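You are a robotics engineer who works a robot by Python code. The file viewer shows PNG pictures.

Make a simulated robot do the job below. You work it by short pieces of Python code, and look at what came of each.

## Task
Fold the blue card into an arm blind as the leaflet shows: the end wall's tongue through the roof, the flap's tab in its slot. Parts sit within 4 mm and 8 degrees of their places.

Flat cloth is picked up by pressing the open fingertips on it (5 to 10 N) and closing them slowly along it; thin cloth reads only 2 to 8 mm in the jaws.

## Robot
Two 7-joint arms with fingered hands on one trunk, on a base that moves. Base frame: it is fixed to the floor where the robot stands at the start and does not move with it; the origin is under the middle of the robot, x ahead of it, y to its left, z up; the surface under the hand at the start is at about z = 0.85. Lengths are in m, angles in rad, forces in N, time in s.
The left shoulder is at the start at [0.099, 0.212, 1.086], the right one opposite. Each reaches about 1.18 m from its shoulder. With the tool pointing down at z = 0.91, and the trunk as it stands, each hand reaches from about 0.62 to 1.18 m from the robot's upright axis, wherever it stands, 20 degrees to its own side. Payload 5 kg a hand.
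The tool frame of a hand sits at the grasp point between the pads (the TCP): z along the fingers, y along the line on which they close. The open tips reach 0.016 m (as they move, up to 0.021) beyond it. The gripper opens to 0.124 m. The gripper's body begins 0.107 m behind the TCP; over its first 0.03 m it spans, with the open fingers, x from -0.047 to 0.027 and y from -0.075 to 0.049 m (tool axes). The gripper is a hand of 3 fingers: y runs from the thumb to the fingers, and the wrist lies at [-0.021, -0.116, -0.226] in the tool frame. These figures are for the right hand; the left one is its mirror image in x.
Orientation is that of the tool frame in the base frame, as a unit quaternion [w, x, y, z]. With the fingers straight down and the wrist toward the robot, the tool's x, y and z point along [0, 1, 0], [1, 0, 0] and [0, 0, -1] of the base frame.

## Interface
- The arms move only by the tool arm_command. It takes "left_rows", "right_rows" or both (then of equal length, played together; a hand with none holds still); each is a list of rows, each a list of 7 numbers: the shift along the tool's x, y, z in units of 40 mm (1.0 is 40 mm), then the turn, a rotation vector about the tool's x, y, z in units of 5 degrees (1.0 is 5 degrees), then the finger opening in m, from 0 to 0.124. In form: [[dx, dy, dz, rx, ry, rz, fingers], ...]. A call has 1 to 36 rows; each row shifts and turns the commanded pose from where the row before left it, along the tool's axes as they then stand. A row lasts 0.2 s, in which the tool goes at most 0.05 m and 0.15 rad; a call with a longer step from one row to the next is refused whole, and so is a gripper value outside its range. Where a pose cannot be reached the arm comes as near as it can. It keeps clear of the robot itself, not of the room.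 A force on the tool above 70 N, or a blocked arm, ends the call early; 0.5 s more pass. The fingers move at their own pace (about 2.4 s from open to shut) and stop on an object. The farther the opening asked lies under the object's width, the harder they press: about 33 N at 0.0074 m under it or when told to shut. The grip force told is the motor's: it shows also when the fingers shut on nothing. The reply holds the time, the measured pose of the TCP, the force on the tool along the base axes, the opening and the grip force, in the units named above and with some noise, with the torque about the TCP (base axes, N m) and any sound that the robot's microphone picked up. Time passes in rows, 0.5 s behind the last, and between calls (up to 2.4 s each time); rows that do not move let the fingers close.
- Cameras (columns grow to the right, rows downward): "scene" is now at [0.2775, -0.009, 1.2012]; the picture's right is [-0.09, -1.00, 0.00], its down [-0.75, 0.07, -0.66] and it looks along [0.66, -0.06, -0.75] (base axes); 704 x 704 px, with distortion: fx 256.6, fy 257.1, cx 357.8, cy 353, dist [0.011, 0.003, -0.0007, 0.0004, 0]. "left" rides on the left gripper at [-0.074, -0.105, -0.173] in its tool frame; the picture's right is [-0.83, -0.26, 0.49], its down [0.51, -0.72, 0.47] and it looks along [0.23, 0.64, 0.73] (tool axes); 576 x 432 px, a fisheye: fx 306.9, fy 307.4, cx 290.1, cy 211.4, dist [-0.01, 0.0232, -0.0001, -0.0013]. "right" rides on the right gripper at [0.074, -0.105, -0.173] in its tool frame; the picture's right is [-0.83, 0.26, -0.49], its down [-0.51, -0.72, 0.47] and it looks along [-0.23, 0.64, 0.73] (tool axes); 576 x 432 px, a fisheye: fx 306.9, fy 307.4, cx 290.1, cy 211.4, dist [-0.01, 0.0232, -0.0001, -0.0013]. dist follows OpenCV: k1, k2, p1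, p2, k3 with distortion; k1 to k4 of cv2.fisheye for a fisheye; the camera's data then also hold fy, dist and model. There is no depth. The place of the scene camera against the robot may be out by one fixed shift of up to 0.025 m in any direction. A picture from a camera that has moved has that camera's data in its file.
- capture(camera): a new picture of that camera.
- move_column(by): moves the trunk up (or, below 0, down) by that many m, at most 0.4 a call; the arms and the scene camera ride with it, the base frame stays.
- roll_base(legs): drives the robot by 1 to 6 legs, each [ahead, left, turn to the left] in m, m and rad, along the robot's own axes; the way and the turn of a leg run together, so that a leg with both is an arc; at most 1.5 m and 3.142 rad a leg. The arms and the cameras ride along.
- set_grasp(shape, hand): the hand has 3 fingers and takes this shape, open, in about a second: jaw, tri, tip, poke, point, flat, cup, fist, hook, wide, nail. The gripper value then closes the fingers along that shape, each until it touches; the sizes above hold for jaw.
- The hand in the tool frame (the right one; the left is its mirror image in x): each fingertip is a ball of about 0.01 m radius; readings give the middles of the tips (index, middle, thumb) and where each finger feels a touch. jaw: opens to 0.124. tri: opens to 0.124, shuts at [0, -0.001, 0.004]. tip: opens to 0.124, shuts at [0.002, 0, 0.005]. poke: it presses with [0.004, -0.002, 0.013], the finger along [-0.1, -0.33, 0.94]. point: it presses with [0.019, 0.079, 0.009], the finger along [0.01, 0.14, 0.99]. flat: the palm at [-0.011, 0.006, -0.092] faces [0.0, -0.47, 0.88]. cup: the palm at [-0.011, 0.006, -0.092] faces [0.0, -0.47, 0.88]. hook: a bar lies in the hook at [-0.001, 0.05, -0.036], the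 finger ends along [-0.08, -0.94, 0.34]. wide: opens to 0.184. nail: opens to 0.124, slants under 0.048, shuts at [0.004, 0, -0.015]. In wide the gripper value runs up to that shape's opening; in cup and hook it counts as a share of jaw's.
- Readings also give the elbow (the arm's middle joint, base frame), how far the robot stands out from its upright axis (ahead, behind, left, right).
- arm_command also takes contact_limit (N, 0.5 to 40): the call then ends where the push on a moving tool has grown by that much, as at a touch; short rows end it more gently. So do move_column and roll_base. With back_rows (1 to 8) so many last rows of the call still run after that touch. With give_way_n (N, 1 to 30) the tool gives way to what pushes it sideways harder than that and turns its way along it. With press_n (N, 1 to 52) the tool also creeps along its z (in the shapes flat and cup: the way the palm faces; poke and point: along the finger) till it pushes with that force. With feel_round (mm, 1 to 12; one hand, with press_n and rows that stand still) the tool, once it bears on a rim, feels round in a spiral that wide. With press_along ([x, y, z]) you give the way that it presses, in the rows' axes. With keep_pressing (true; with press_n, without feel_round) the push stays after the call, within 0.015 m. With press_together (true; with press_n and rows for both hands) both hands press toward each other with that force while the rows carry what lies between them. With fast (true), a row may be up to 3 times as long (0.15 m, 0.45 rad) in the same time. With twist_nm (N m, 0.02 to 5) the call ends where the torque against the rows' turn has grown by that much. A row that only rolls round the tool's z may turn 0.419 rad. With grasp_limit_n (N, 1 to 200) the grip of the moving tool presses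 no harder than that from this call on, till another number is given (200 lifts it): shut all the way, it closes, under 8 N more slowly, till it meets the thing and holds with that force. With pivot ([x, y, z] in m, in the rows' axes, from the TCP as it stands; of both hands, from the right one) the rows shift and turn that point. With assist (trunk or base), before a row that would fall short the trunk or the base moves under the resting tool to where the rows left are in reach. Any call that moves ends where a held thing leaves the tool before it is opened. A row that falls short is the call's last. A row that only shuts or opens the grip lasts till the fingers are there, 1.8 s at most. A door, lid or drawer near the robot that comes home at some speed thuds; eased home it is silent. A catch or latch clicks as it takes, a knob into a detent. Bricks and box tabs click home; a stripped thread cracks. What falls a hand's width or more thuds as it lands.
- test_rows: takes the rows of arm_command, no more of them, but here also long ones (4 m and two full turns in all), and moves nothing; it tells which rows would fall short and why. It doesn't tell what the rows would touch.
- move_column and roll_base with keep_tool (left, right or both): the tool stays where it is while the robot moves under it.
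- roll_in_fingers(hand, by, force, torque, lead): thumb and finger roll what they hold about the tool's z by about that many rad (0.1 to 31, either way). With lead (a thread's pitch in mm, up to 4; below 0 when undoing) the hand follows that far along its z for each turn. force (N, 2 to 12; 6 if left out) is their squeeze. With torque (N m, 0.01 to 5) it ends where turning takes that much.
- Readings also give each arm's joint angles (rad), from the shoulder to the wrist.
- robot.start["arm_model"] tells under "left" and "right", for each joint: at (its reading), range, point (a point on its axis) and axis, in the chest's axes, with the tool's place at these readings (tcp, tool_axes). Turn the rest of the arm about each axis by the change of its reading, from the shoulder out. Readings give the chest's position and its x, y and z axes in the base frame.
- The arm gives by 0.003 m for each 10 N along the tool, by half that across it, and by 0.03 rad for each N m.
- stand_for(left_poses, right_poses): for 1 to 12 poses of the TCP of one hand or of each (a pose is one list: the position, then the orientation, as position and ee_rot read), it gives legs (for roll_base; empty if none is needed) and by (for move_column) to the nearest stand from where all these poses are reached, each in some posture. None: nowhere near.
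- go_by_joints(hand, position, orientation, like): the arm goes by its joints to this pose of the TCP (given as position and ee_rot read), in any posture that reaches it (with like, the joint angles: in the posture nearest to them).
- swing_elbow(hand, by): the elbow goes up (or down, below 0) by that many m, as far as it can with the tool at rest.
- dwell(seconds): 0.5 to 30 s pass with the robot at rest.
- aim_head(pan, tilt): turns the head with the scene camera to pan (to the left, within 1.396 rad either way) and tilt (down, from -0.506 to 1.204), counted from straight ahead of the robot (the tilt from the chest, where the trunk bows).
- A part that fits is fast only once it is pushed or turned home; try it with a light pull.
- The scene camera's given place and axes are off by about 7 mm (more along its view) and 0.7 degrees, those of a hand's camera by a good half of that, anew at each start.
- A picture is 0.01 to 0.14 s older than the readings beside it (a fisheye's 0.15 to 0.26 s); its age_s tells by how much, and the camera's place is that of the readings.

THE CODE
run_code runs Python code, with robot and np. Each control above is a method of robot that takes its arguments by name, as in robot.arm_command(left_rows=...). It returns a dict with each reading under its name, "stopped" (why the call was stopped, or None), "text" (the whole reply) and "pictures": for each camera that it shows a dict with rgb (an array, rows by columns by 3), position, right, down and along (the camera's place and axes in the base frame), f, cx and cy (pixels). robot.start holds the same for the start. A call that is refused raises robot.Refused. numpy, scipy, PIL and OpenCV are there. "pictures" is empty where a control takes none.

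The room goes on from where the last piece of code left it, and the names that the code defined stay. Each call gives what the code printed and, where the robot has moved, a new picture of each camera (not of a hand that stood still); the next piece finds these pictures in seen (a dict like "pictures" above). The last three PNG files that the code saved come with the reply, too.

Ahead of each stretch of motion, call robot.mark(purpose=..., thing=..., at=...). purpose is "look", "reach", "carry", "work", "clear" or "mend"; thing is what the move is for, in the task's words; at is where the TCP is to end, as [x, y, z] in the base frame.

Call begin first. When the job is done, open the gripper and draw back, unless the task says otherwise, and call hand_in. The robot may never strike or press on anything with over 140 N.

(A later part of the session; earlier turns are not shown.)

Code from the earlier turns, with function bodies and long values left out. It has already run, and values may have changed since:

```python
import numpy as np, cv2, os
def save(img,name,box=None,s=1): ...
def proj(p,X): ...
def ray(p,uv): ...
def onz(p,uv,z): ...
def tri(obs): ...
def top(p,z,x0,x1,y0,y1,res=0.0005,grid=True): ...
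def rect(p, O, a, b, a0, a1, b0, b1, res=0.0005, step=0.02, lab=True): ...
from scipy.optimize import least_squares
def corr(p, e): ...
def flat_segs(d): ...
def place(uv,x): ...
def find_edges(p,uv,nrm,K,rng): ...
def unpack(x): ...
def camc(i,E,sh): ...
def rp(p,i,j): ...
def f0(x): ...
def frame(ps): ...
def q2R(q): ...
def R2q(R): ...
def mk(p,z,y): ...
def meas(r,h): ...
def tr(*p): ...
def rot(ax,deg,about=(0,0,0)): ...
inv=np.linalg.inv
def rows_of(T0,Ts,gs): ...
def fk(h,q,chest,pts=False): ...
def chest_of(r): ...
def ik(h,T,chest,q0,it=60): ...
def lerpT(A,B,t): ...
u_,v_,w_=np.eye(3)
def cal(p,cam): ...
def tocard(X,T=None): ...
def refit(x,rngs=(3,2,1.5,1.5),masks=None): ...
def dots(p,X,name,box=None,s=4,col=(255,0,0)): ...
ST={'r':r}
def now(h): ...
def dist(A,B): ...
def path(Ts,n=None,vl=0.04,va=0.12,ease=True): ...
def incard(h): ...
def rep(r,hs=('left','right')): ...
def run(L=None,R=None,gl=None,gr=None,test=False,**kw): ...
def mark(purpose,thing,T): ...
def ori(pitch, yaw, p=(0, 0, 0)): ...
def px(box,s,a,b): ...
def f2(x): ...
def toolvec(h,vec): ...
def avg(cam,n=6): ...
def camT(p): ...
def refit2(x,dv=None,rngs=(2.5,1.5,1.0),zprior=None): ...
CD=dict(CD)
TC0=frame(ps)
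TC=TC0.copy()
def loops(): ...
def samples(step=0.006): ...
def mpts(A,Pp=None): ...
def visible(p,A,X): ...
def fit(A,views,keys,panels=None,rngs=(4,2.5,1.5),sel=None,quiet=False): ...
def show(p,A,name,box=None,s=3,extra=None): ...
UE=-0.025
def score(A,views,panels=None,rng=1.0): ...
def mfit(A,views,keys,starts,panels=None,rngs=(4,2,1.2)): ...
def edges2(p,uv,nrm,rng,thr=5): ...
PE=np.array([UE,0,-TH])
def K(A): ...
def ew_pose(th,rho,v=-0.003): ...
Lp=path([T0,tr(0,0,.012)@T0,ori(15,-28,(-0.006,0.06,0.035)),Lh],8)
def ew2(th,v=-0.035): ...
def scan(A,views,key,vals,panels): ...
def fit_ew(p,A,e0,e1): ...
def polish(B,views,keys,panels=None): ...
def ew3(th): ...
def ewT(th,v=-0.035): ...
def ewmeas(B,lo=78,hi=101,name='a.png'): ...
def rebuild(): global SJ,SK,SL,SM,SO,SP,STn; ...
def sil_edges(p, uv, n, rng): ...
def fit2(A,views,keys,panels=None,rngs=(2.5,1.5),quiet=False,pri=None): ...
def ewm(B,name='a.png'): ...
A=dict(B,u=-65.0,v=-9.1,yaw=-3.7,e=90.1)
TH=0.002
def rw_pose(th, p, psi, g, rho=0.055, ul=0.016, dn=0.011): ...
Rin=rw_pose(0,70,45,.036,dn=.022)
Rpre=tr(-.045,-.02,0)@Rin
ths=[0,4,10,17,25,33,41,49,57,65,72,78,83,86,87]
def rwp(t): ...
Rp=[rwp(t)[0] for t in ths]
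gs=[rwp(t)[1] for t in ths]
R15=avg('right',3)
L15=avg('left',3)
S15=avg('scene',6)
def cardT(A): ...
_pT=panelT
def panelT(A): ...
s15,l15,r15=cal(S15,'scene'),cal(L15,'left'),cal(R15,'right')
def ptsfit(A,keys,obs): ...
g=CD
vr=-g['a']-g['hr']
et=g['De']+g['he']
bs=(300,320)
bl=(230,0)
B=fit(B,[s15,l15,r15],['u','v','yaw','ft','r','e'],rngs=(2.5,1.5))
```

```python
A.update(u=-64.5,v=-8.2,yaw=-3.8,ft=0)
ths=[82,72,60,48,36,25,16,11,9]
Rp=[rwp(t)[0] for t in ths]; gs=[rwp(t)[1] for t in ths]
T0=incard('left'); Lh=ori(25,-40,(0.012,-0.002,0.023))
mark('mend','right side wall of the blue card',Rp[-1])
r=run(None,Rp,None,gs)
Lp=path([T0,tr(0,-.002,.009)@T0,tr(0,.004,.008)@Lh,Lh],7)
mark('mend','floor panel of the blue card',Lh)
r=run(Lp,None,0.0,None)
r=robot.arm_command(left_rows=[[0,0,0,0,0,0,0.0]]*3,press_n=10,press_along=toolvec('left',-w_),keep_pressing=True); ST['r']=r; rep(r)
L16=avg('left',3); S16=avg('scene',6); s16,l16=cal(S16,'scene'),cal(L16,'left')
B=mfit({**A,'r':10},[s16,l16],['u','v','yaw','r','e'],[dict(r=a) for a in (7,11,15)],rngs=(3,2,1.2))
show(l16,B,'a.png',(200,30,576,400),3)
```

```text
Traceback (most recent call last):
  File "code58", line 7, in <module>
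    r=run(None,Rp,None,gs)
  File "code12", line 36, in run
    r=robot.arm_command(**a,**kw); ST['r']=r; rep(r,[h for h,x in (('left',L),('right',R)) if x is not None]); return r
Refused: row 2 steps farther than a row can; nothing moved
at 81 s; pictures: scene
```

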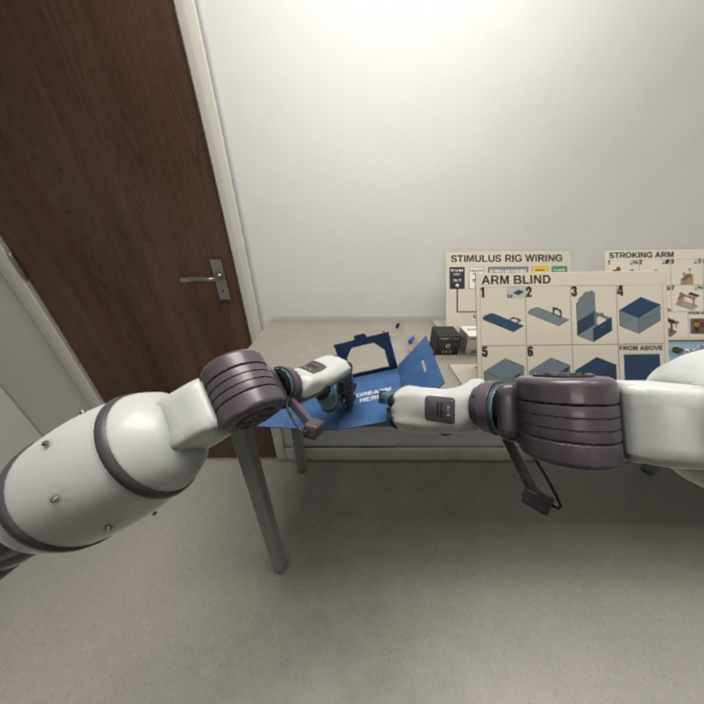

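```python
ths=[82,74,66,58,50,42,34,26,18,12,9]
Rp=[rwp(t)[0] for t in ths]; gs=[rwp(t)[1] for t in ths]
mark('mend','right side wall of the blue card',Rp[-1])
r=run(None,Rp,None,gs)
T0=incard('left')
Lp=path([T0,tr(0,-.002,.009)@T0,tr(0,.004,.008)@Lh,Lh],7)
mark('mend','floor panel of the blue card',Lh)
r=run(Lp,None,0.0,None)
r=robot.arm_command(left_rows=[[0,0,0,0,0,0,0.0]]*3,press_n=10,press_along=toolvec('left',-w_),keep_pressing=True); ST['r']=r; rep(r)
L16=avg('left',3); S16=avg('scene',6); s16,l16=cal(S16,'scene'),cal(L16,'left')
B=mfit({**A,'r':10},[s16,l16],['u','v','yaw','r','e'],[dict(r=a) for a in (7,11,15)],rngs=(3,2,1.2))
show(l16,B,'a.png',(200,30,576,400),3)
```

```text
t 84.7 stopped: None
right p [ -52.2 -119.7   18.2] z [ 0.723  0.566 -0.397] y [0.241 0.332 0.912] F [-0.   0.9 -0.4] M [ 0.01 -0.01  0.  ] gap 0.032 grip 0.1
   tips [[-48.3, -101.2, 37.8], [-31.8, -120.1, 41.2], [-56.3, -127.0, -8.4]] q [0.716, 0.909, -0.363, 2.203, -2.84, -0.033, -2.651]
{'left_still pressing with': 10, 'left_touch': [None, None, [-0.0017, -0.0017, 0.009]], "right joints allow a turn about the tool's z of": [1.047, -0.873]}
t 86.6 stopped: None
left p [14.1 -2.4 19.4] z [ 0.321 -0.268 -0.909] y [ 0.695 -0.585  0.418] F [ 0.3 -0.8 -0.1] M [ 0.   -0.01  0.01] gap 0.0 grip 8.0
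   tips [[14.6, -14.4, 17.5], [28.2, 5.9, 17.5], [12.1, 1.0, 15.3]] q [1.531, 0.686, -0.906, 2.1, 0.717, -1.004, 0.51]
{"left joints allow a turn about the tool's z of": [3.665, -1.396]}
t 87.4 stopped: None
left p [12.8 -1.8 17.4] z [ 0.327 -0.27  -0.906] y [ 0.693 -0.584  0.424] F [-0.2  0.8  9.3] M [-0.02  0.03  0.  ] gap 0.0 grip 7.7
   tips [[13.4, -13.8, 15.5], [26.9, 6.6, 15.5], [11.5, 0.4, 13.0]] q [1.524, 0.688, -0.904, 2.1, 0.712, -0.997, 0.51]
right p [ -51.2 -119.1   19.1] z [ 0.721  0.566 -0.399] y [0.24  0.336 0.911] F [-0.1  0.2 -0.4] M [-0.03 -0.    0.  ] gap 0.032 grip 0.0
   tips [[-47.2, -100.5, 38.6], [-30.8, -119.4, 42.1], [-55.2, -126.5, -7.5]] q [0.716, 0.908, -0.361, 2.204, -2.84, -0.031, -2.651]
{'left_mean force': [0.27, 0.81, 6.07], 'left_still pressing with': 10, 'left_touch': [None, None, [-0.0022, -0.002, 0.0095]], 'right_mean force': [-0.03, 0.17, -0.13], "left joints allow a turn about the tool's z of": [3.665, -1.396]}
score 333
{'u': '-64.2+-0.1', 'v': '-8.1+-0.1', 'yaw': '-3.9+-0.0', 'r': '15.2+-0.1', 'e': '90.4+-0.3'} [216, 200] med 0.20165820527228395
at 87 s; pictures: scene, right, left, a.png
```

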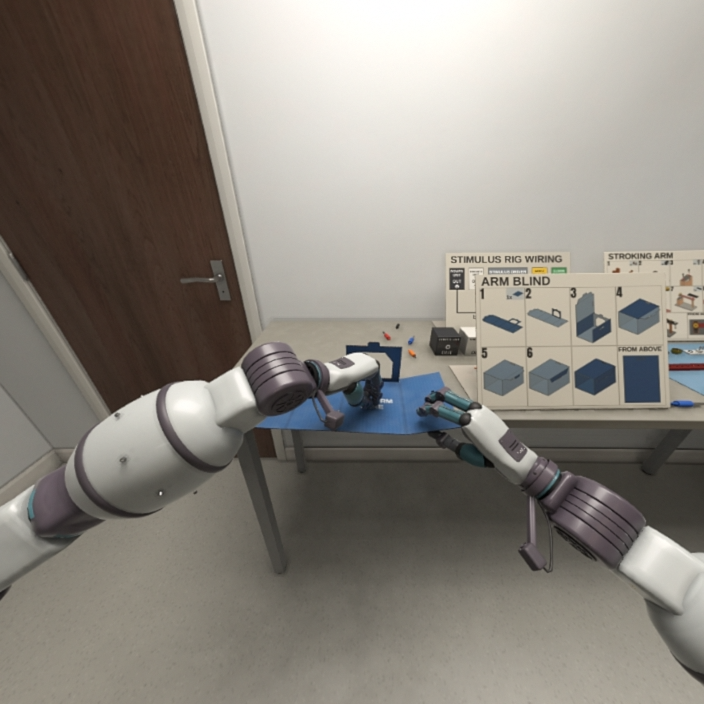

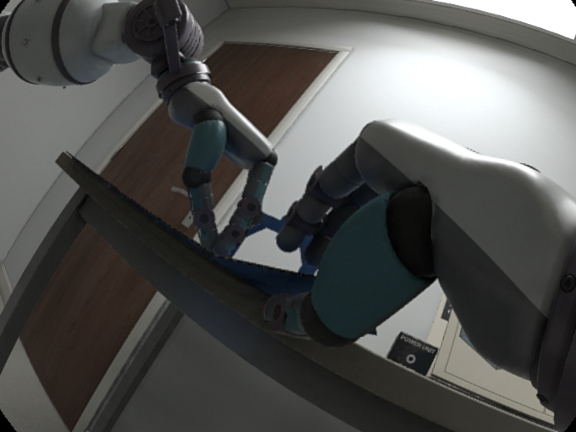

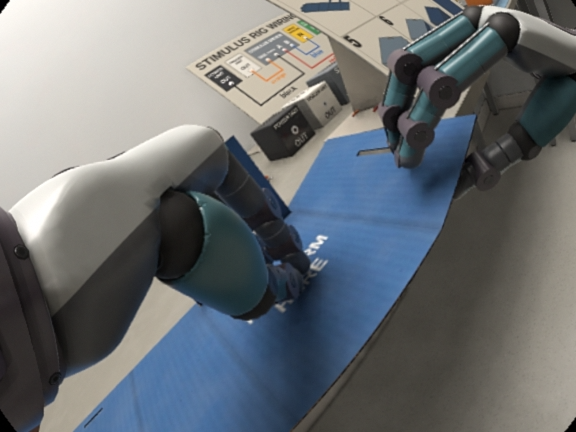

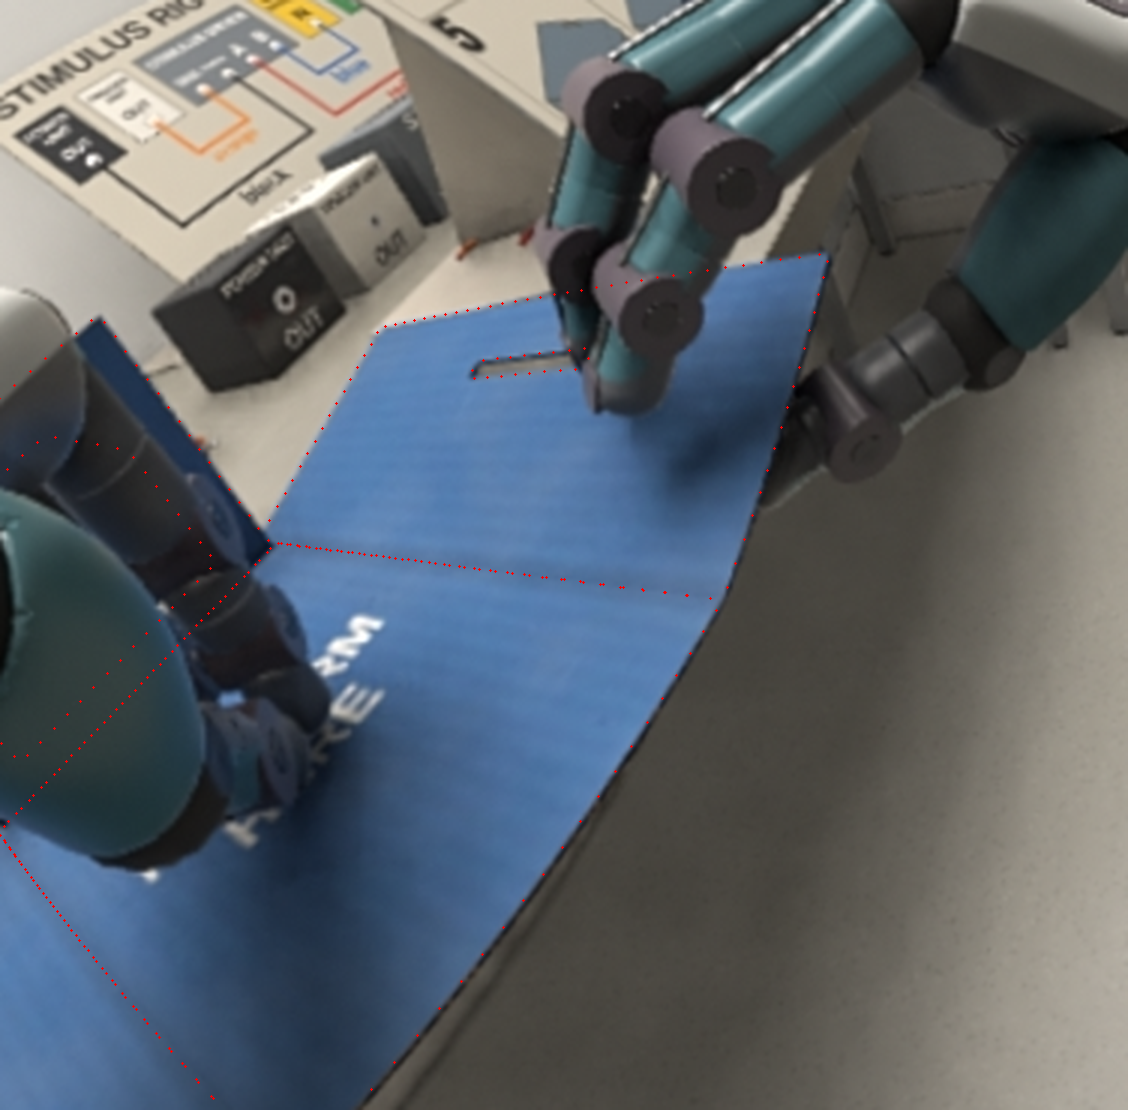

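```python
A.update(u=-64.4,v=-8.1,yaw=-3.85,e=90.1)
ths=[13,19,26,34,42,50,58,66,73,79,83,85,86]
Rp=[rwp(t)[0] for t in ths]; gs=[rwp(t)[1] for t in ths]
Rp+=[Rp[-1]]*2; gs+=[gs[-1]]*2
mark('work','fold up the right side wall of the blue card',Rp[-1])
r=run(None,Rp,None,gs)
R15=avg('right',3); L15=avg('left',3); S15=avg('scene',6)
s15,l15,r15=cal(S15,'scene'),cal(L15,'left'),cal(R15,'right')
B=mfit({**A,'r':86},[s15,l15,r15],['u','v','yaw','r','ft'],[dict(r=a) for a in (80,84,88)],rngs=(3,2,1.2))
show(s15,B,'a.png',(300,320,500,460),6); show(l15,B,'b.png',(200,0,576,300),3.5)
```

```text
t 90.8 stopped: None
right p [-56.  -72.1  56.3] z [ 0.819 -0.01  -0.573] y [0.061 0.996 0.07 ] F [-0.  -1.2 -0.2] M [-0.    0.03 -0.01] gap 0.0137 grip 0.0
   tips [[-56.1, -56.1, 47.8], [-41.8, -57.7, 67.6], [-53.2, -91.1, 52.8]] q [2.339, 1.068, -1.845, 2.395, -2.69, 0.651, -3.019]
{'left_mean force': [0.26, 2.39, 10.36], 'left_still pressing with': 10, 'left_touch': [None, None, [-0.0016, -0.0017, 0.0091]], 'right_mean force': [-0.22, -0.65, -0.46], 'right_touch': [None, None, [-0.0002, -0.0086, 0.0035]], "right joints allow a turn about the tool's z of": [0.175, -0.349]}
score 365
{'u': '-63.3+-0.1', 'v': '-7.9+-0.1', 'yaw': '-4.2+-0.0', 'r': '81.0+-0.1', 'ft': '-0.1+-0.0'} [195, 196, 92] med 0.21635729870258605
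at 91 s; pictures: scene, right, a.png, b.png
```

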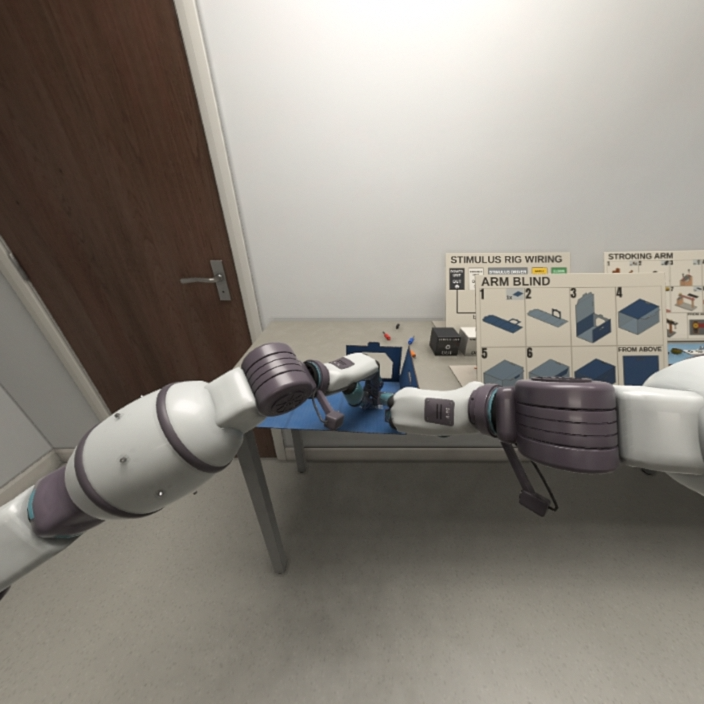

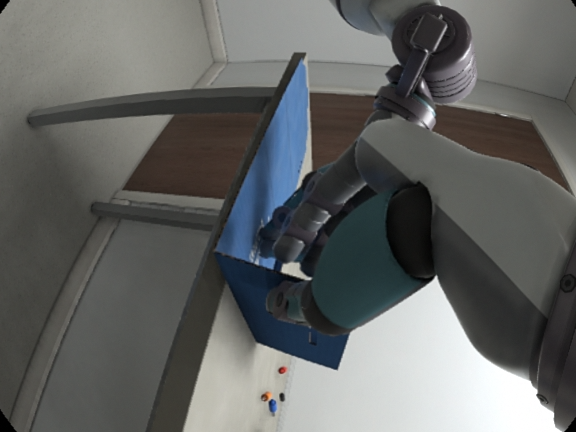

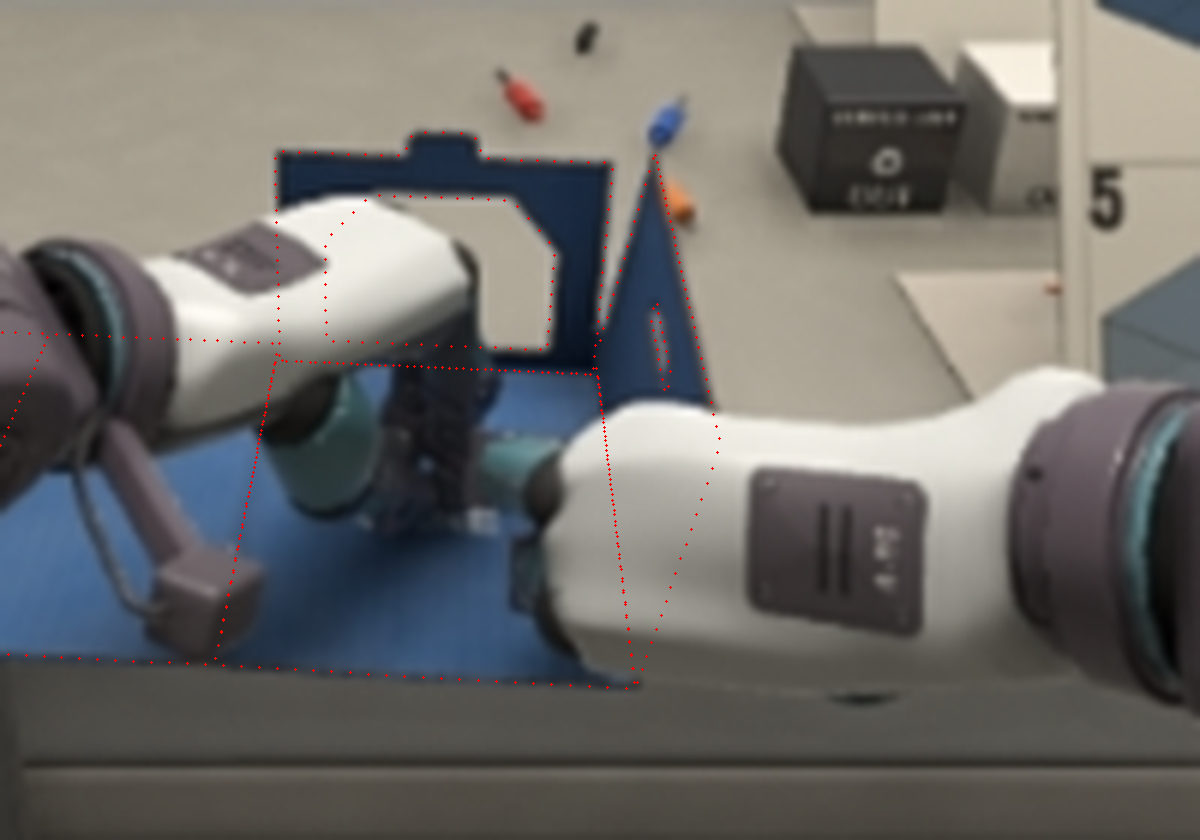

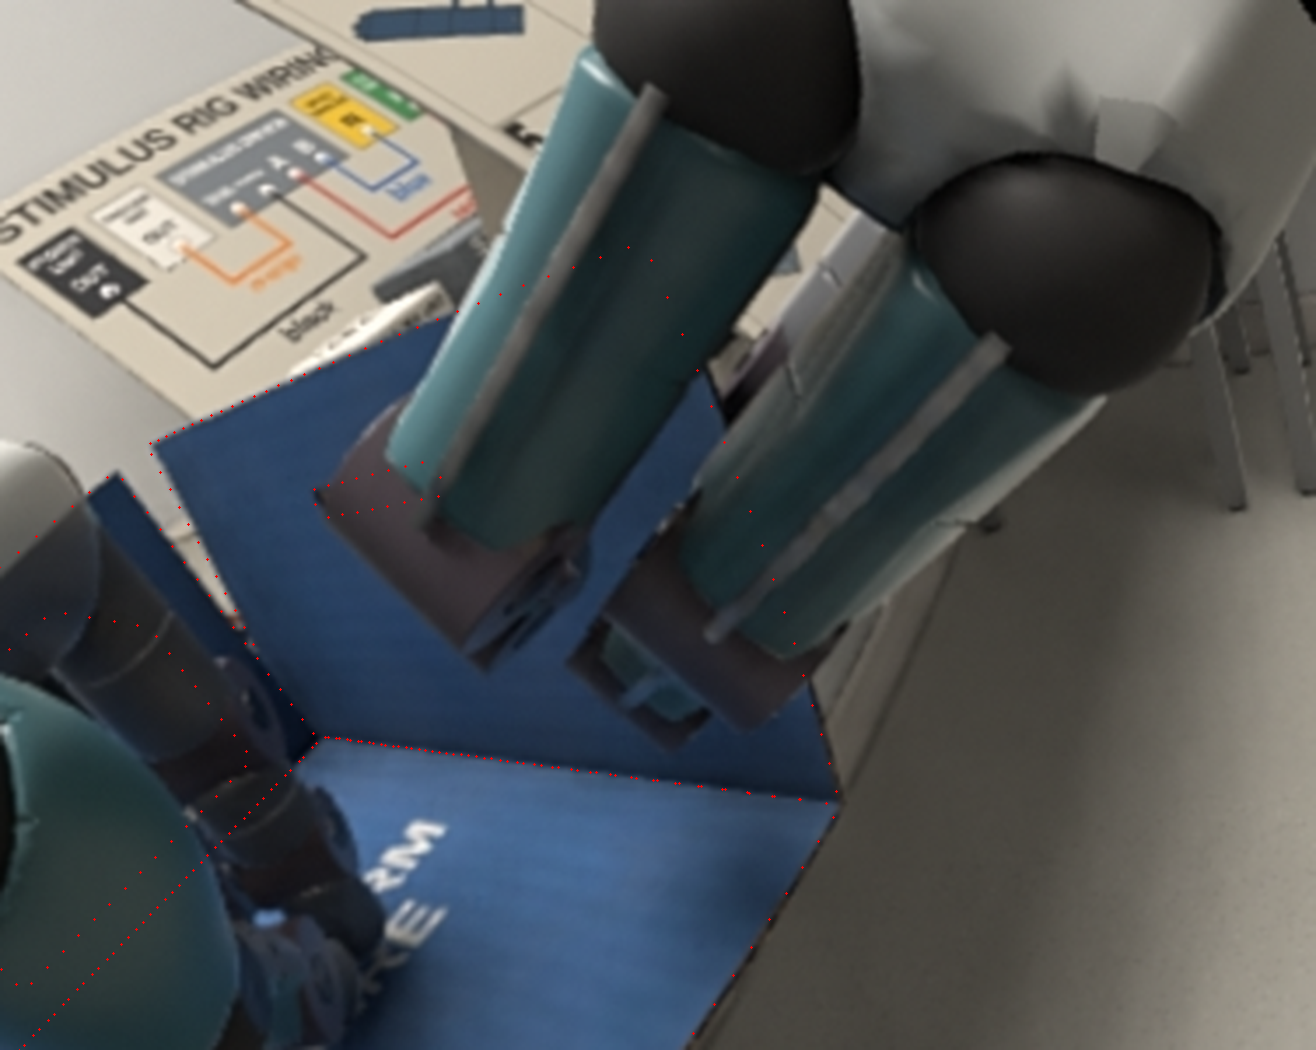

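```python
A.update(u=-63.6,v=-7.9,yaw=-4.1)
Tpin=K(A)@rot(u_,-91,(0,-CD['a'],-TH/2))@ori(90,35,(0.0165,-CD['a']-0.056,-TH/2+0.0005))
print(Tpin[:3,3],incard('right')[:3,3])
mark('work','hold the right side wall of the blue card upright',Tpin)
Rp=path([incard('right'),Tpin],3)+[Tpin]*4
r=run(None,Rp,None,0.0,grasp_limit_n=20); print(r['right_fingertips'])
def look3(A,keys,starts=({},),rngs=(3,2,1.2),use='slr',panels=None):
    global s15,l15,r15,S15,L15,R15
    R15=avg('right',3); L15=avg('left',3); S15=avg('scene',6)
    s15,l15,r15=cal(S15,'scene'),cal(L15,'left'),cal(R15,'right')
    return mfit(A,[dict(s=s15,l=l15,r=r15)[k] for k in use],keys,starts,panels,rngs=rngs)
B=look3({**A,'r':90},['u','v','yaw','r','ft'],[dict(r=a) for a in (87,90)])
show(s15,B,'a.png',(300,320,500,460),6); show(l15,B,'b.png',(200,0,576,300),3.5)
```

```text
[-0.0518 -0.0711  0.055 ] [-0.056  -0.0721  0.0563]
t 92.7 stopped: None
right p [-51.1 -70.6  55.6] z [ 0.814 -0.075 -0.576] y [ 0.08   0.997 -0.016] F [ 1.1 -0.5  1.9] M [ 0.06 -0.01  0.  ] gap 0.0028 grip 20.1
   tips [[-51.6, -63.3, 47.5], [-38.9, -67.1, 66.4], [-50.1, -81.9, 54.9]] q [2.457, 1.005, -1.962, 2.386, -2.665, 0.705, -3.007]
{'left_mean force': [0.9, 2.03, 10.05], 'left_still pressing with': 10, 'left_touch': [None, None, [-0.0017, -0.002, 0.0088]], 'right_mean force': [0.3, -0.73, 0.48], 'right_touch': [[0.0083, 0.0, 0.004], [-0.014, -0.0032, 0.004], [-0.0007, -0.0032, 0.0023]], "right joints allow a turn about the tool's z of": [0.175, -0.175]}
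[[0.0071, 0.0074, 0.0037], [-0.0157, 0.0043, 0.0034], [-0.0004, -0.0111, 0.002]]
score 382
{'u': '-63.5+-0.1', 'v': '-4.5+-0.1', 'yaw': '-5.9+-0.0', 'r': '83.7+-0.1', 'ft': '0.8+-0.0'} [171, 174, 228] med 0.3038156336122973
at 93 s; pictures: scene, right, a.png, b.png
```

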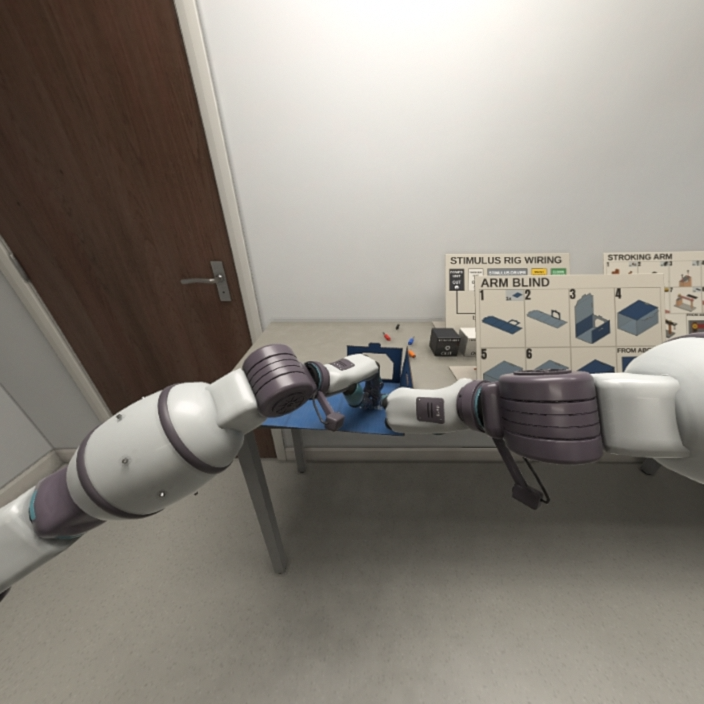

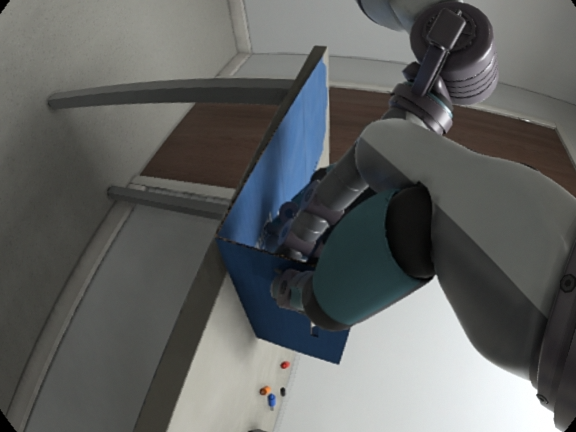

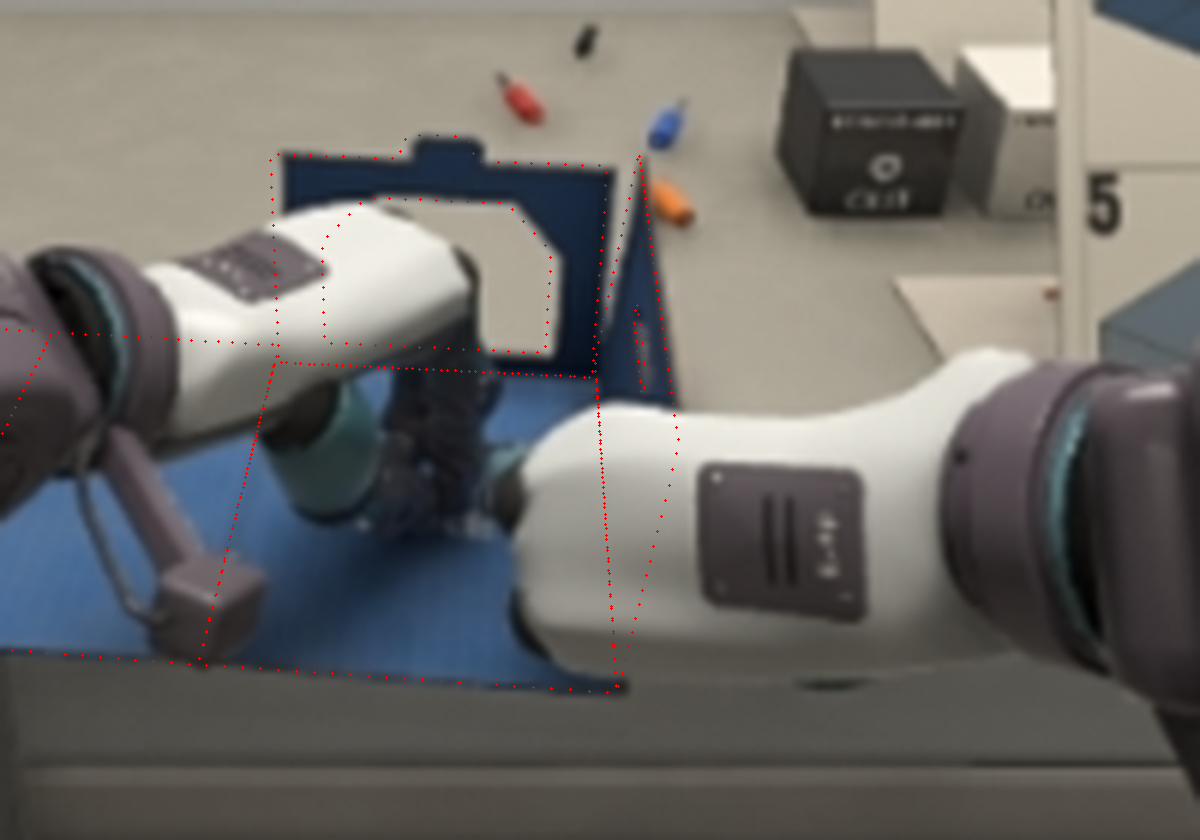

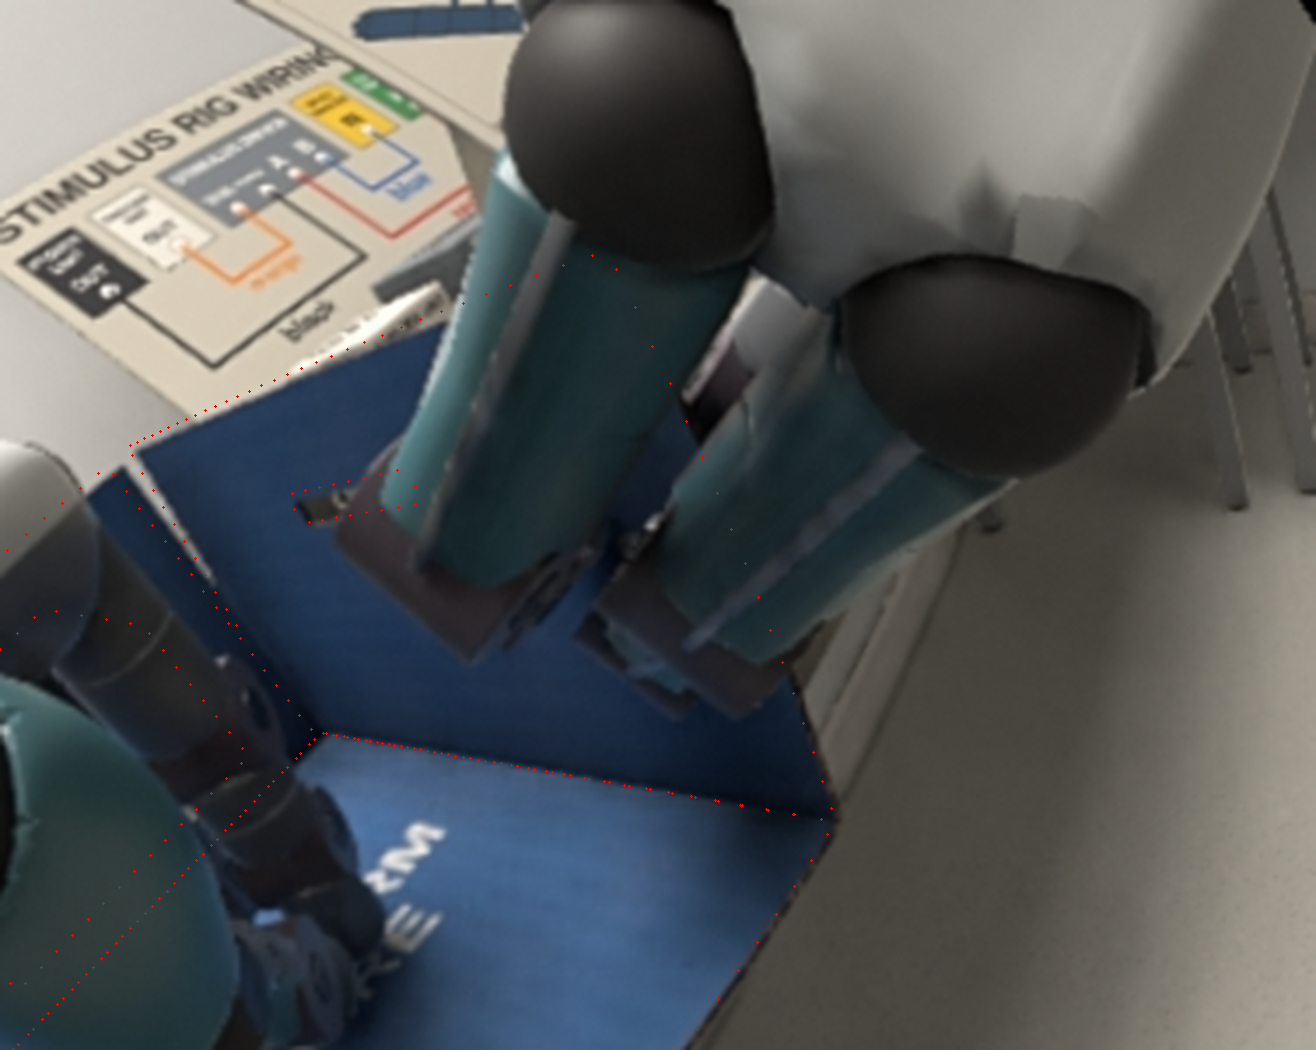

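```python
B=mfit({**B,'ft':0},[s15,l15],['u','v','yaw','r'],[dict(v=a,r=b) for a in (-7,-5) for b in (84,86)],rngs=(2,1.2))
Br=fit(B,[r15],['u','v','yaw','r'],rngs=(3,2,1.2))
A=dict(B)
def wallT(A,r_): return K(A)@rot(u_,-r_,(0,-CD['a'],-TH/2))
Trel=inv(wallT(A,A['r']))@incard('right'); print(Trel)
PL_=np.array([0.011,-0.004,0]); dy=6.5
Rp=[rot(w_,dy*t,PL_)@wallT(A,A['r']+(91-A['r'])*t)@Trel for t in (0.1,0.3,0.55,0.8,0.95,1,1,1)]
run(None,Rp,None,0.0,test=True)
mark('work','square the blue card and bring its right wall upright',Rp[-1])
r=run(None,Rp,None,0.0); print(r['right_fingertips'])
B=look3({**A,'r':90,'yaw':0.5},['u','v','yaw','r'],[dict(r=90,yaw=b,v=c) for b in (-1.5,0.5) for c in (-7,-4)],use='sl',rngs=(4,2,1.2))
show(s15,B,'a.png',(230,320,500,460),5); show(l15,B,'b.png',(200,0,576,300),3.5)
```

```text
score 280
{'u': '-62.6+-0.1', 'v': '-6.4+-0.1', 'yaw': '-5.8+-0.0', 'r': '84.4+-0.1'} [172, 195] med 0.2769242633134038
{'u': '-58.1+-0.2', 'v': '-2.7+-0.1', 'yaw': '-5.8+-0.1', 'r': '84.1+-0.2'} [246] med 0.23675351649120568
[[-0.5753 -0.0212  0.8177  0.0184]
 [ 0.8112  0.1134  0.5737 -0.1266]
 [-0.1048  0.9933 -0.0481  0.0028]
 [ 0.      0.      0.      1.    ]]
['every row is in reach']
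t 94.4 stopped: None
right p [-47.2 -71.4  55.5] z [ 0.818 -0.05  -0.573] y [-0.031  0.991 -0.131] F [-3.   1.6  2.9] M [ 0.15  0.02 -0.06] gap 0.0028 grip 20.2
   tips [[-48.5, -65.1, 46.6], [-36.2, -65.0, 65.0], [-45.0, -82.5, 56.1]] q [2.754, 0.906, -2.264, 2.346, -2.615, 0.545, -3.021]
{'left_mean force': [1.88, -0.62, 10.32], 'left_still pressing with': 10, 'left_touch': [None, None, [-0.0008, -0.0012, 0.0083]], 'right_mean force': [-2.52, 2.68, 2.1], 'right_touch': [[0.0072, 0.0002, 0.0035], [-0.0135, -0.0033, 0.0025], [-0.0009, -0.0031, 0.0013]], "right joints allow a turn about the tool's z of": [0.349, -0.175]}
[[0.0071, 0.0074, 0.0037], [-0.0148, 0.0048, 0.0032], [-0.0004, -0.0111, 0.002]]
score 279
{'u': '-62.2+-0.1', 'v': '-7.4+-0.1', 'yaw': '-3.1+-0.0', 'r': '89.5+-0.1'} [168, 185] med 0.20391953377795513
at 94 s; pictures: scene, right, a.png, b.png
```

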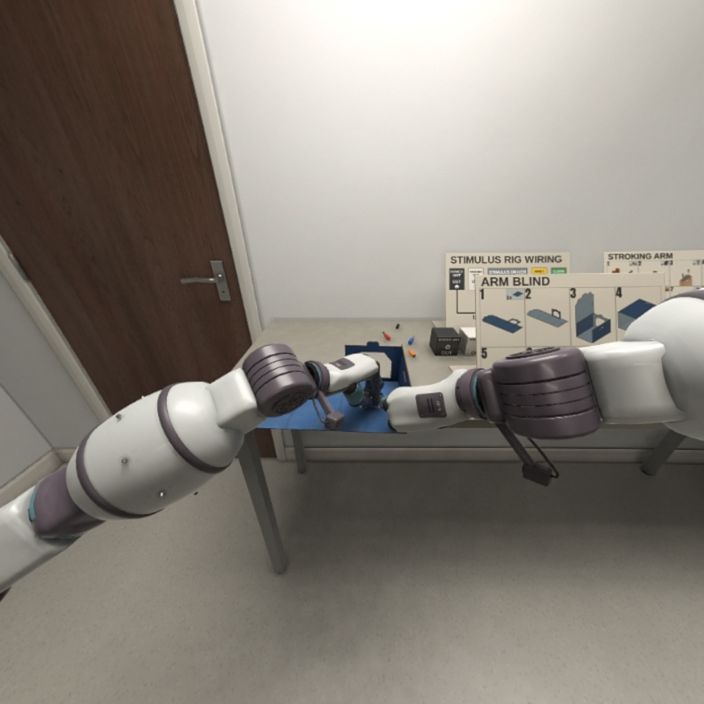

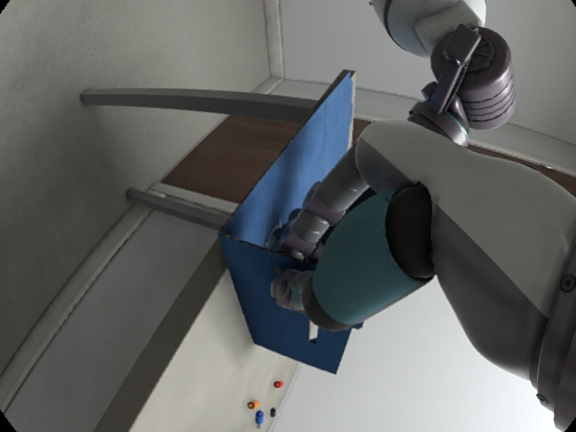

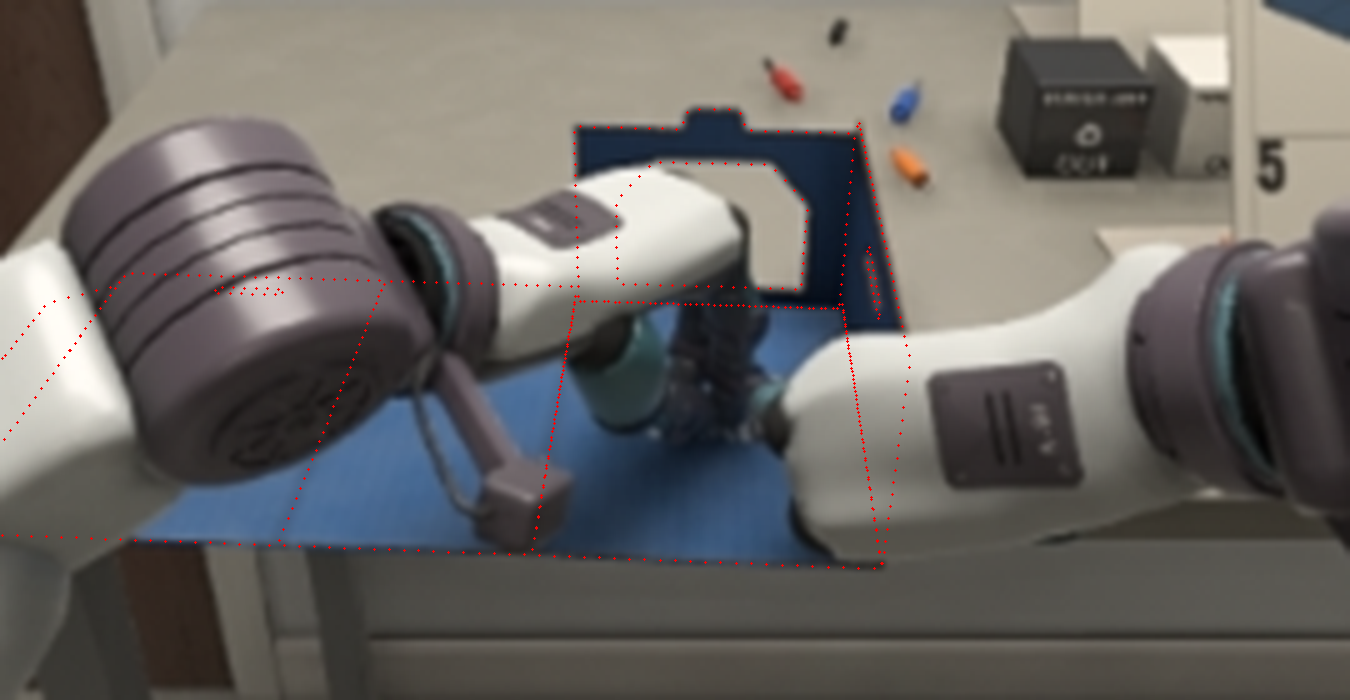

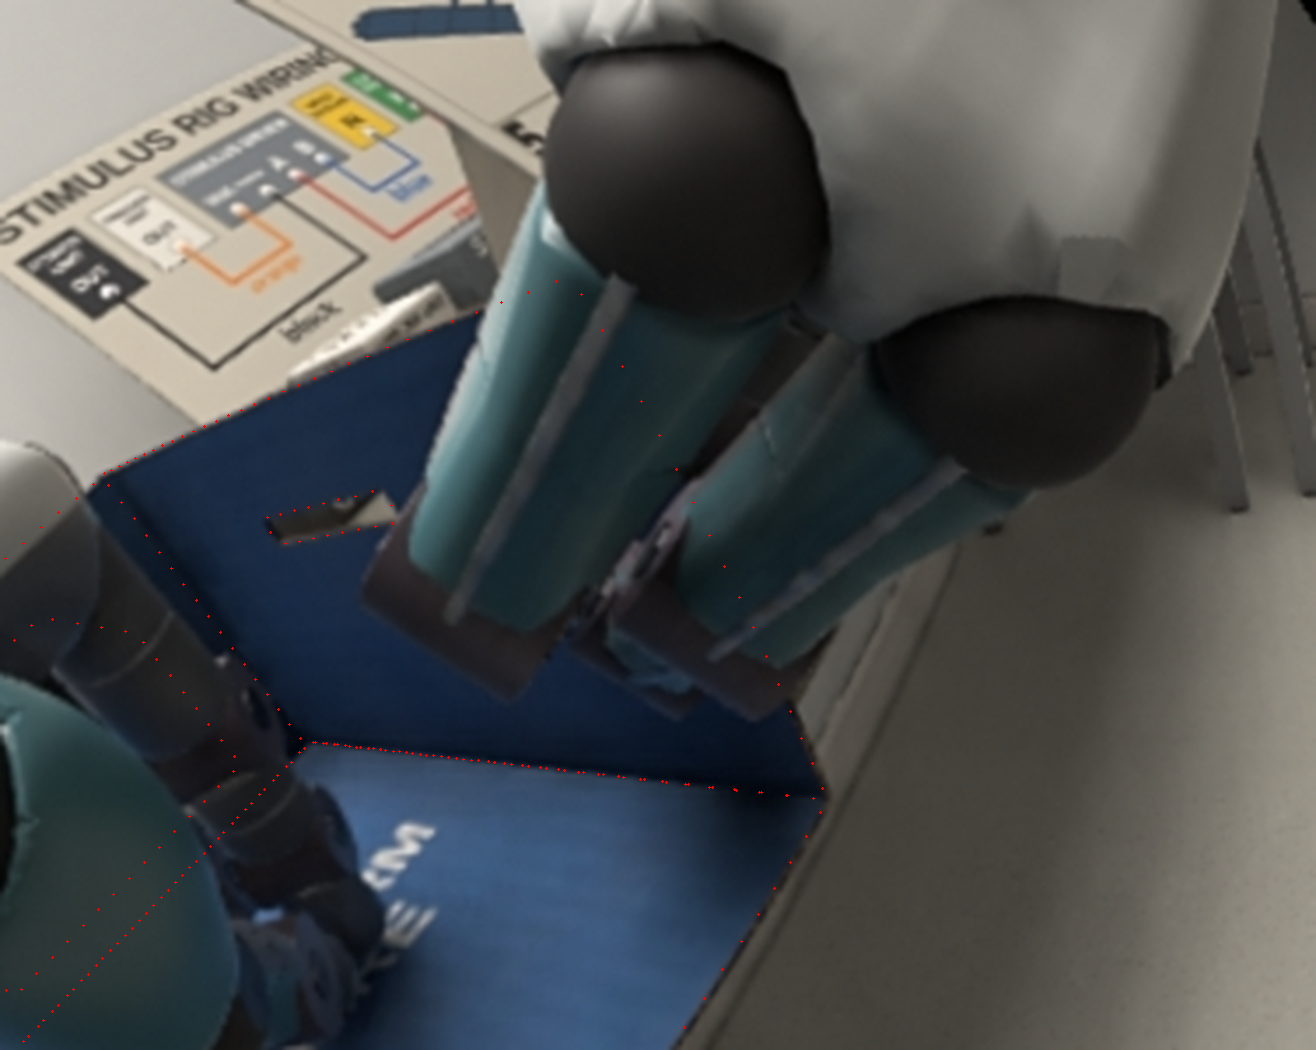

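```python
A=dict(B); print(ST['r']['left_fingertips'])
HS=np.array([[-0.0095,0.006,0.005,.0105],[0.0145,0.004,0.0035,.0105],[0,-0.007,0.003,.011],[-0.0095,0.005,0.015,.004],[0.0145,0.003,0.0135,.004],[0,-0.008,0.0135,.004],
 [-0.010,0.022,-0.011,.0115],[0.015,0.021,-0.012,.0115],[-0.012,0.038,-0.034,.013],[0.015,0.037,-0.035,.013],[-0.013,0.037,-0.06,.012],[0.016,0.037,-0.06,.012],[-0.014,0.035,-0.085,.016],[0.017,0.035,-0.085,.017],
 [0,-0.022,-0.018,.013],[0,-0.035,-0.055,.015],[0,-0.045,-0.09,.025],[0.003,0.015,-0.115,.035],[0.012,-0.04,-0.15,.035],[0.021,-0.116,-0.226,.06],[-0.074,-0.105,-0.173,.026]])
def hand_pts(T,h='left',H=None):
    H=(HS if H is None else H).copy()
    if h=='right': H[:,0]*=-1
    return H[:,:3]@T[:3,:3].T+T[:3,3],H[:,3]
def pdist(Pw,rr,Tp,box):
    Ti=inv(Tp);Y=Pw@Ti[:3,:3].T+Ti[:3,3];Q=Y.copy()
    Q[:,0]=np.clip(Y[:,0],box[0],box[1]);Q[:,1]=np.clip(Y[:,1],box[2],box[3]);Q[:,2]=np.clip(Y[:,2],-TH,0)
    return np.linalg.norm(Y-Q,axis=1)-rr
v1=CD['a']+CD['hl']; v2=v1+CD['rw']; v3=v2+CD['fl']; v4=v3+CD['tb']
BOX={'b':(0,CD['De'],-CD['a'],CD['a']),'l':(0,CD['D'],CD['a'],v1),'o':(0,CD['D'],v1,v2),'f':(.015,CD['D']-.015,v2,v3),'t':(.075,.119,v3,v4),'r':(0,CD['D'],-CD['a']-CD['hr'],-CD['a']),'e':(CD['De'],CD['De']+.114,-.068,.068)}
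def roof_pose(A,l,o,ul,s,R,gap=0):
    Tp=K(A)@panelT({**A,'l':l,'o':o})['o']; lo,hi=0.0,0.07
    for _ in range(25):
        m=(lo+hi)/2; T=np.eye(4);T[:3,:3]=R; T[:3,3]=(Tp@np.array([ul,v1+s,-TH-m,1]))[:3]-R@np.array([0.003,0.002,0.004])
        d_=pdist(*hand_pts(T),Tp,BOX['o'])
        if d_.min()<gap: lo=m
        else: hi=m
    return T,int(np.argmin(d_)),m
def side(yaw,down=0,roll=0): return (rot(w_,yaw)@rot(v_,down)@mk((0,0,0),u_,-v_)@rot((0,0,1),roll))[:3,:3]
KF=[(0,0,.012,.072,side(-25)),(20,12,.018,.072,side(-32)),(45,18,.020,.073,side(-45)),(70,21,.022,.074,side(-55,5)),(90,24,.026,.075,side(-62,12,12)),
    (90,45,.045,.079,side(-66,28,35)),(90,68,.064,.084,side(-68,48,62)),(90,90,.074,.088,side(-68,62,80))]
q=np.array(ST['r']['left_joint angles']);Tp_=now('left');CH=chest_of(ST['r']);Ts=[]
Tin=roof_pose(A,*KF[0],gap=0.005)[0]; Tpre=tr(-.04,.01,0)@Tin
for T in [tr(0,.01,.04)@incard('left'),lerpT(incard('left'),Tpre,.6)@tr(0,0,0),Tpre,Tin]: Ts.append(T)
Ts[1][:3,3]=(-0.075,0.17,0.06)
for k in KF:
    T,i,m=roof_pose(A,*k);Ts.append(T);Pw,rr=hand_pts(T);Pr,r2=hand_pts(incard('right'),'right');PT=panelT({**A,'l':k[0],'o':k[1]})
    tb=np.maximum(np.maximum(UE-Pw[:,0],Pw[:,2]+TH),Pw[:,1]-0.373)-rr
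    print(k[:2],(T[:3,3]*1000).round(0),'z',T[:3,2].round(2),'y',T[:3,1].round(2),'contact',i,round(m*1000,1),'other panels',{n:round(pdist(Pw,rr,K(A)@PT[n],BOX[n]).min()*1000) for n in 'lf'},'table',round(tb.min()*1000),'R hand',round((np.linalg.norm(Pw[:,None]-Pr[None],axis=2)-rr[:,None]-r2[None]).min()*1000))
for T in Ts:
    for t in np.linspace(0,1,7)[1:]: q,e=ik('left',lerpT(Tp_,TC@T,t),CH,q,25)
    Tp_=TC@T; print(q.round(2),round(e,3),tocard(fk('left',q,CH,True)[1][3]).round(2))
run(Ts,None,0.0,None,test=True)
```

```text
[[-0.009, 0.009, 0.0057], [0.0145, 0.0059, 0.0053], [0.0009, -0.0013, 0.0005]]
(0, 0) [-40. 246. -27.] z [ 0.91 -0.42  0.  ] y [-0.42 -0.91  0.  ] contact 1 22.0 other panels {'l': 50, 'f': 36} table -5 R hand 245
(20, 12) [-33. 243.  48.] z [ 0.85 -0.53  0.  ] y [-0.53 -0.85  0.  ] contact 7 25.1 other panels {'l': 53, 'f': 50} table 28 R hand 236
(45, 18) [-33. 195. 126.] z [ 0.71 -0.71  0.  ] y [-0.71 -0.71  0.  ] contact 7 19.1 other panels {'l': 52, 'f': 50} table 30 R hand 194
(70, 21) [-34. 120. 168.] z [ 0.57 -0.82 -0.09] y [-0.82 -0.57  0.  ] contact 3 13.9 other panels {'l': 52, 'f': 47} table 86 R hand 133
(90, 24) [-33.  57. 177.] z [ 0.46 -0.86 -0.21] y [-0.88 -0.42 -0.2 ] contact 3 16.5 other panels {'l': 51, 'f': 48} table 140 R hand 88
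(90, 45) [-14.  27. 172.] z [ 0.36 -0.81 -0.47] y [-0.86 -0.09 -0.51] contact 3 16.2 other panels {'l': 44, 'f': 45} table 149 R hand 78
(90, 68) [  4.  -4. 153.] z [ 0.25 -0.62 -0.74] y [-0.68  0.43 -0.59] contact 3 15.7 other panels {'l': 41, 'f': 43} table 134 R hand 67
(90, 90) [ 14. -23. 124.] z [ 0.18 -0.44 -0.88] y [-0.49  0.74 -0.46] contact 3 16.1 other panels {'l': 36, 'f': 41} table 106 R hand 50
[ 1.59  0.72 -0.9   2.11  0.78 -1.02  0.52] 0.0 [-0.31  0.52  0.04]
[ 1.3   1.33 -0.89  2.37  0.44 -0.18 -0.07] 0.0 [-0.53  0.68  0.14]
[ 0.74  1.34 -0.55  2.08  0.06  0.5  -0.54] 0.0 [-0.59  0.68  0.11]
[ 0.91  1.26 -0.67  2.01 -0.07  0.49 -0.4 ] 0.0 [-0.56  0.67  0.09]
[ 0.92  1.27 -0.66  2.02 -0.07  0.49 -0.39] 0.0 [-0.56  0.67  0.09]
[ 1.12  1.31 -0.73  2.   -0.17  0.61 -0.16] 0.0 [-0.55  0.68  0.12]
[ 1.39  1.22 -0.8   1.95 -0.32  0.82  0.12] 0.0 [-0.49  0.66  0.12]
[ 1.62  1.07 -0.9   1.91 -0.47  0.92  0.4 ] 0.0 [-0.41  0.63  0.12]
[ 1.82  0.93 -1.    1.86 -0.7   1.07  0.52] 0.0 [-0.34  0.59  0.14]
[ 2.08  0.76 -1.16  1.75 -0.96  1.37  0.53] 0.0 [-0.27  0.53  0.21]
[ 2.35  0.54 -1.44  1.62 -1.13  1.64  0.34] 0.0 [-0.22  0.44  0.3 ]
[ 2.48  0.38 -1.67  1.55 -1.21  1.74  0.13] 0.0 [-0.2   0.37  0.36]
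['every row is in reach']
at 94 s; pictures: scene
```

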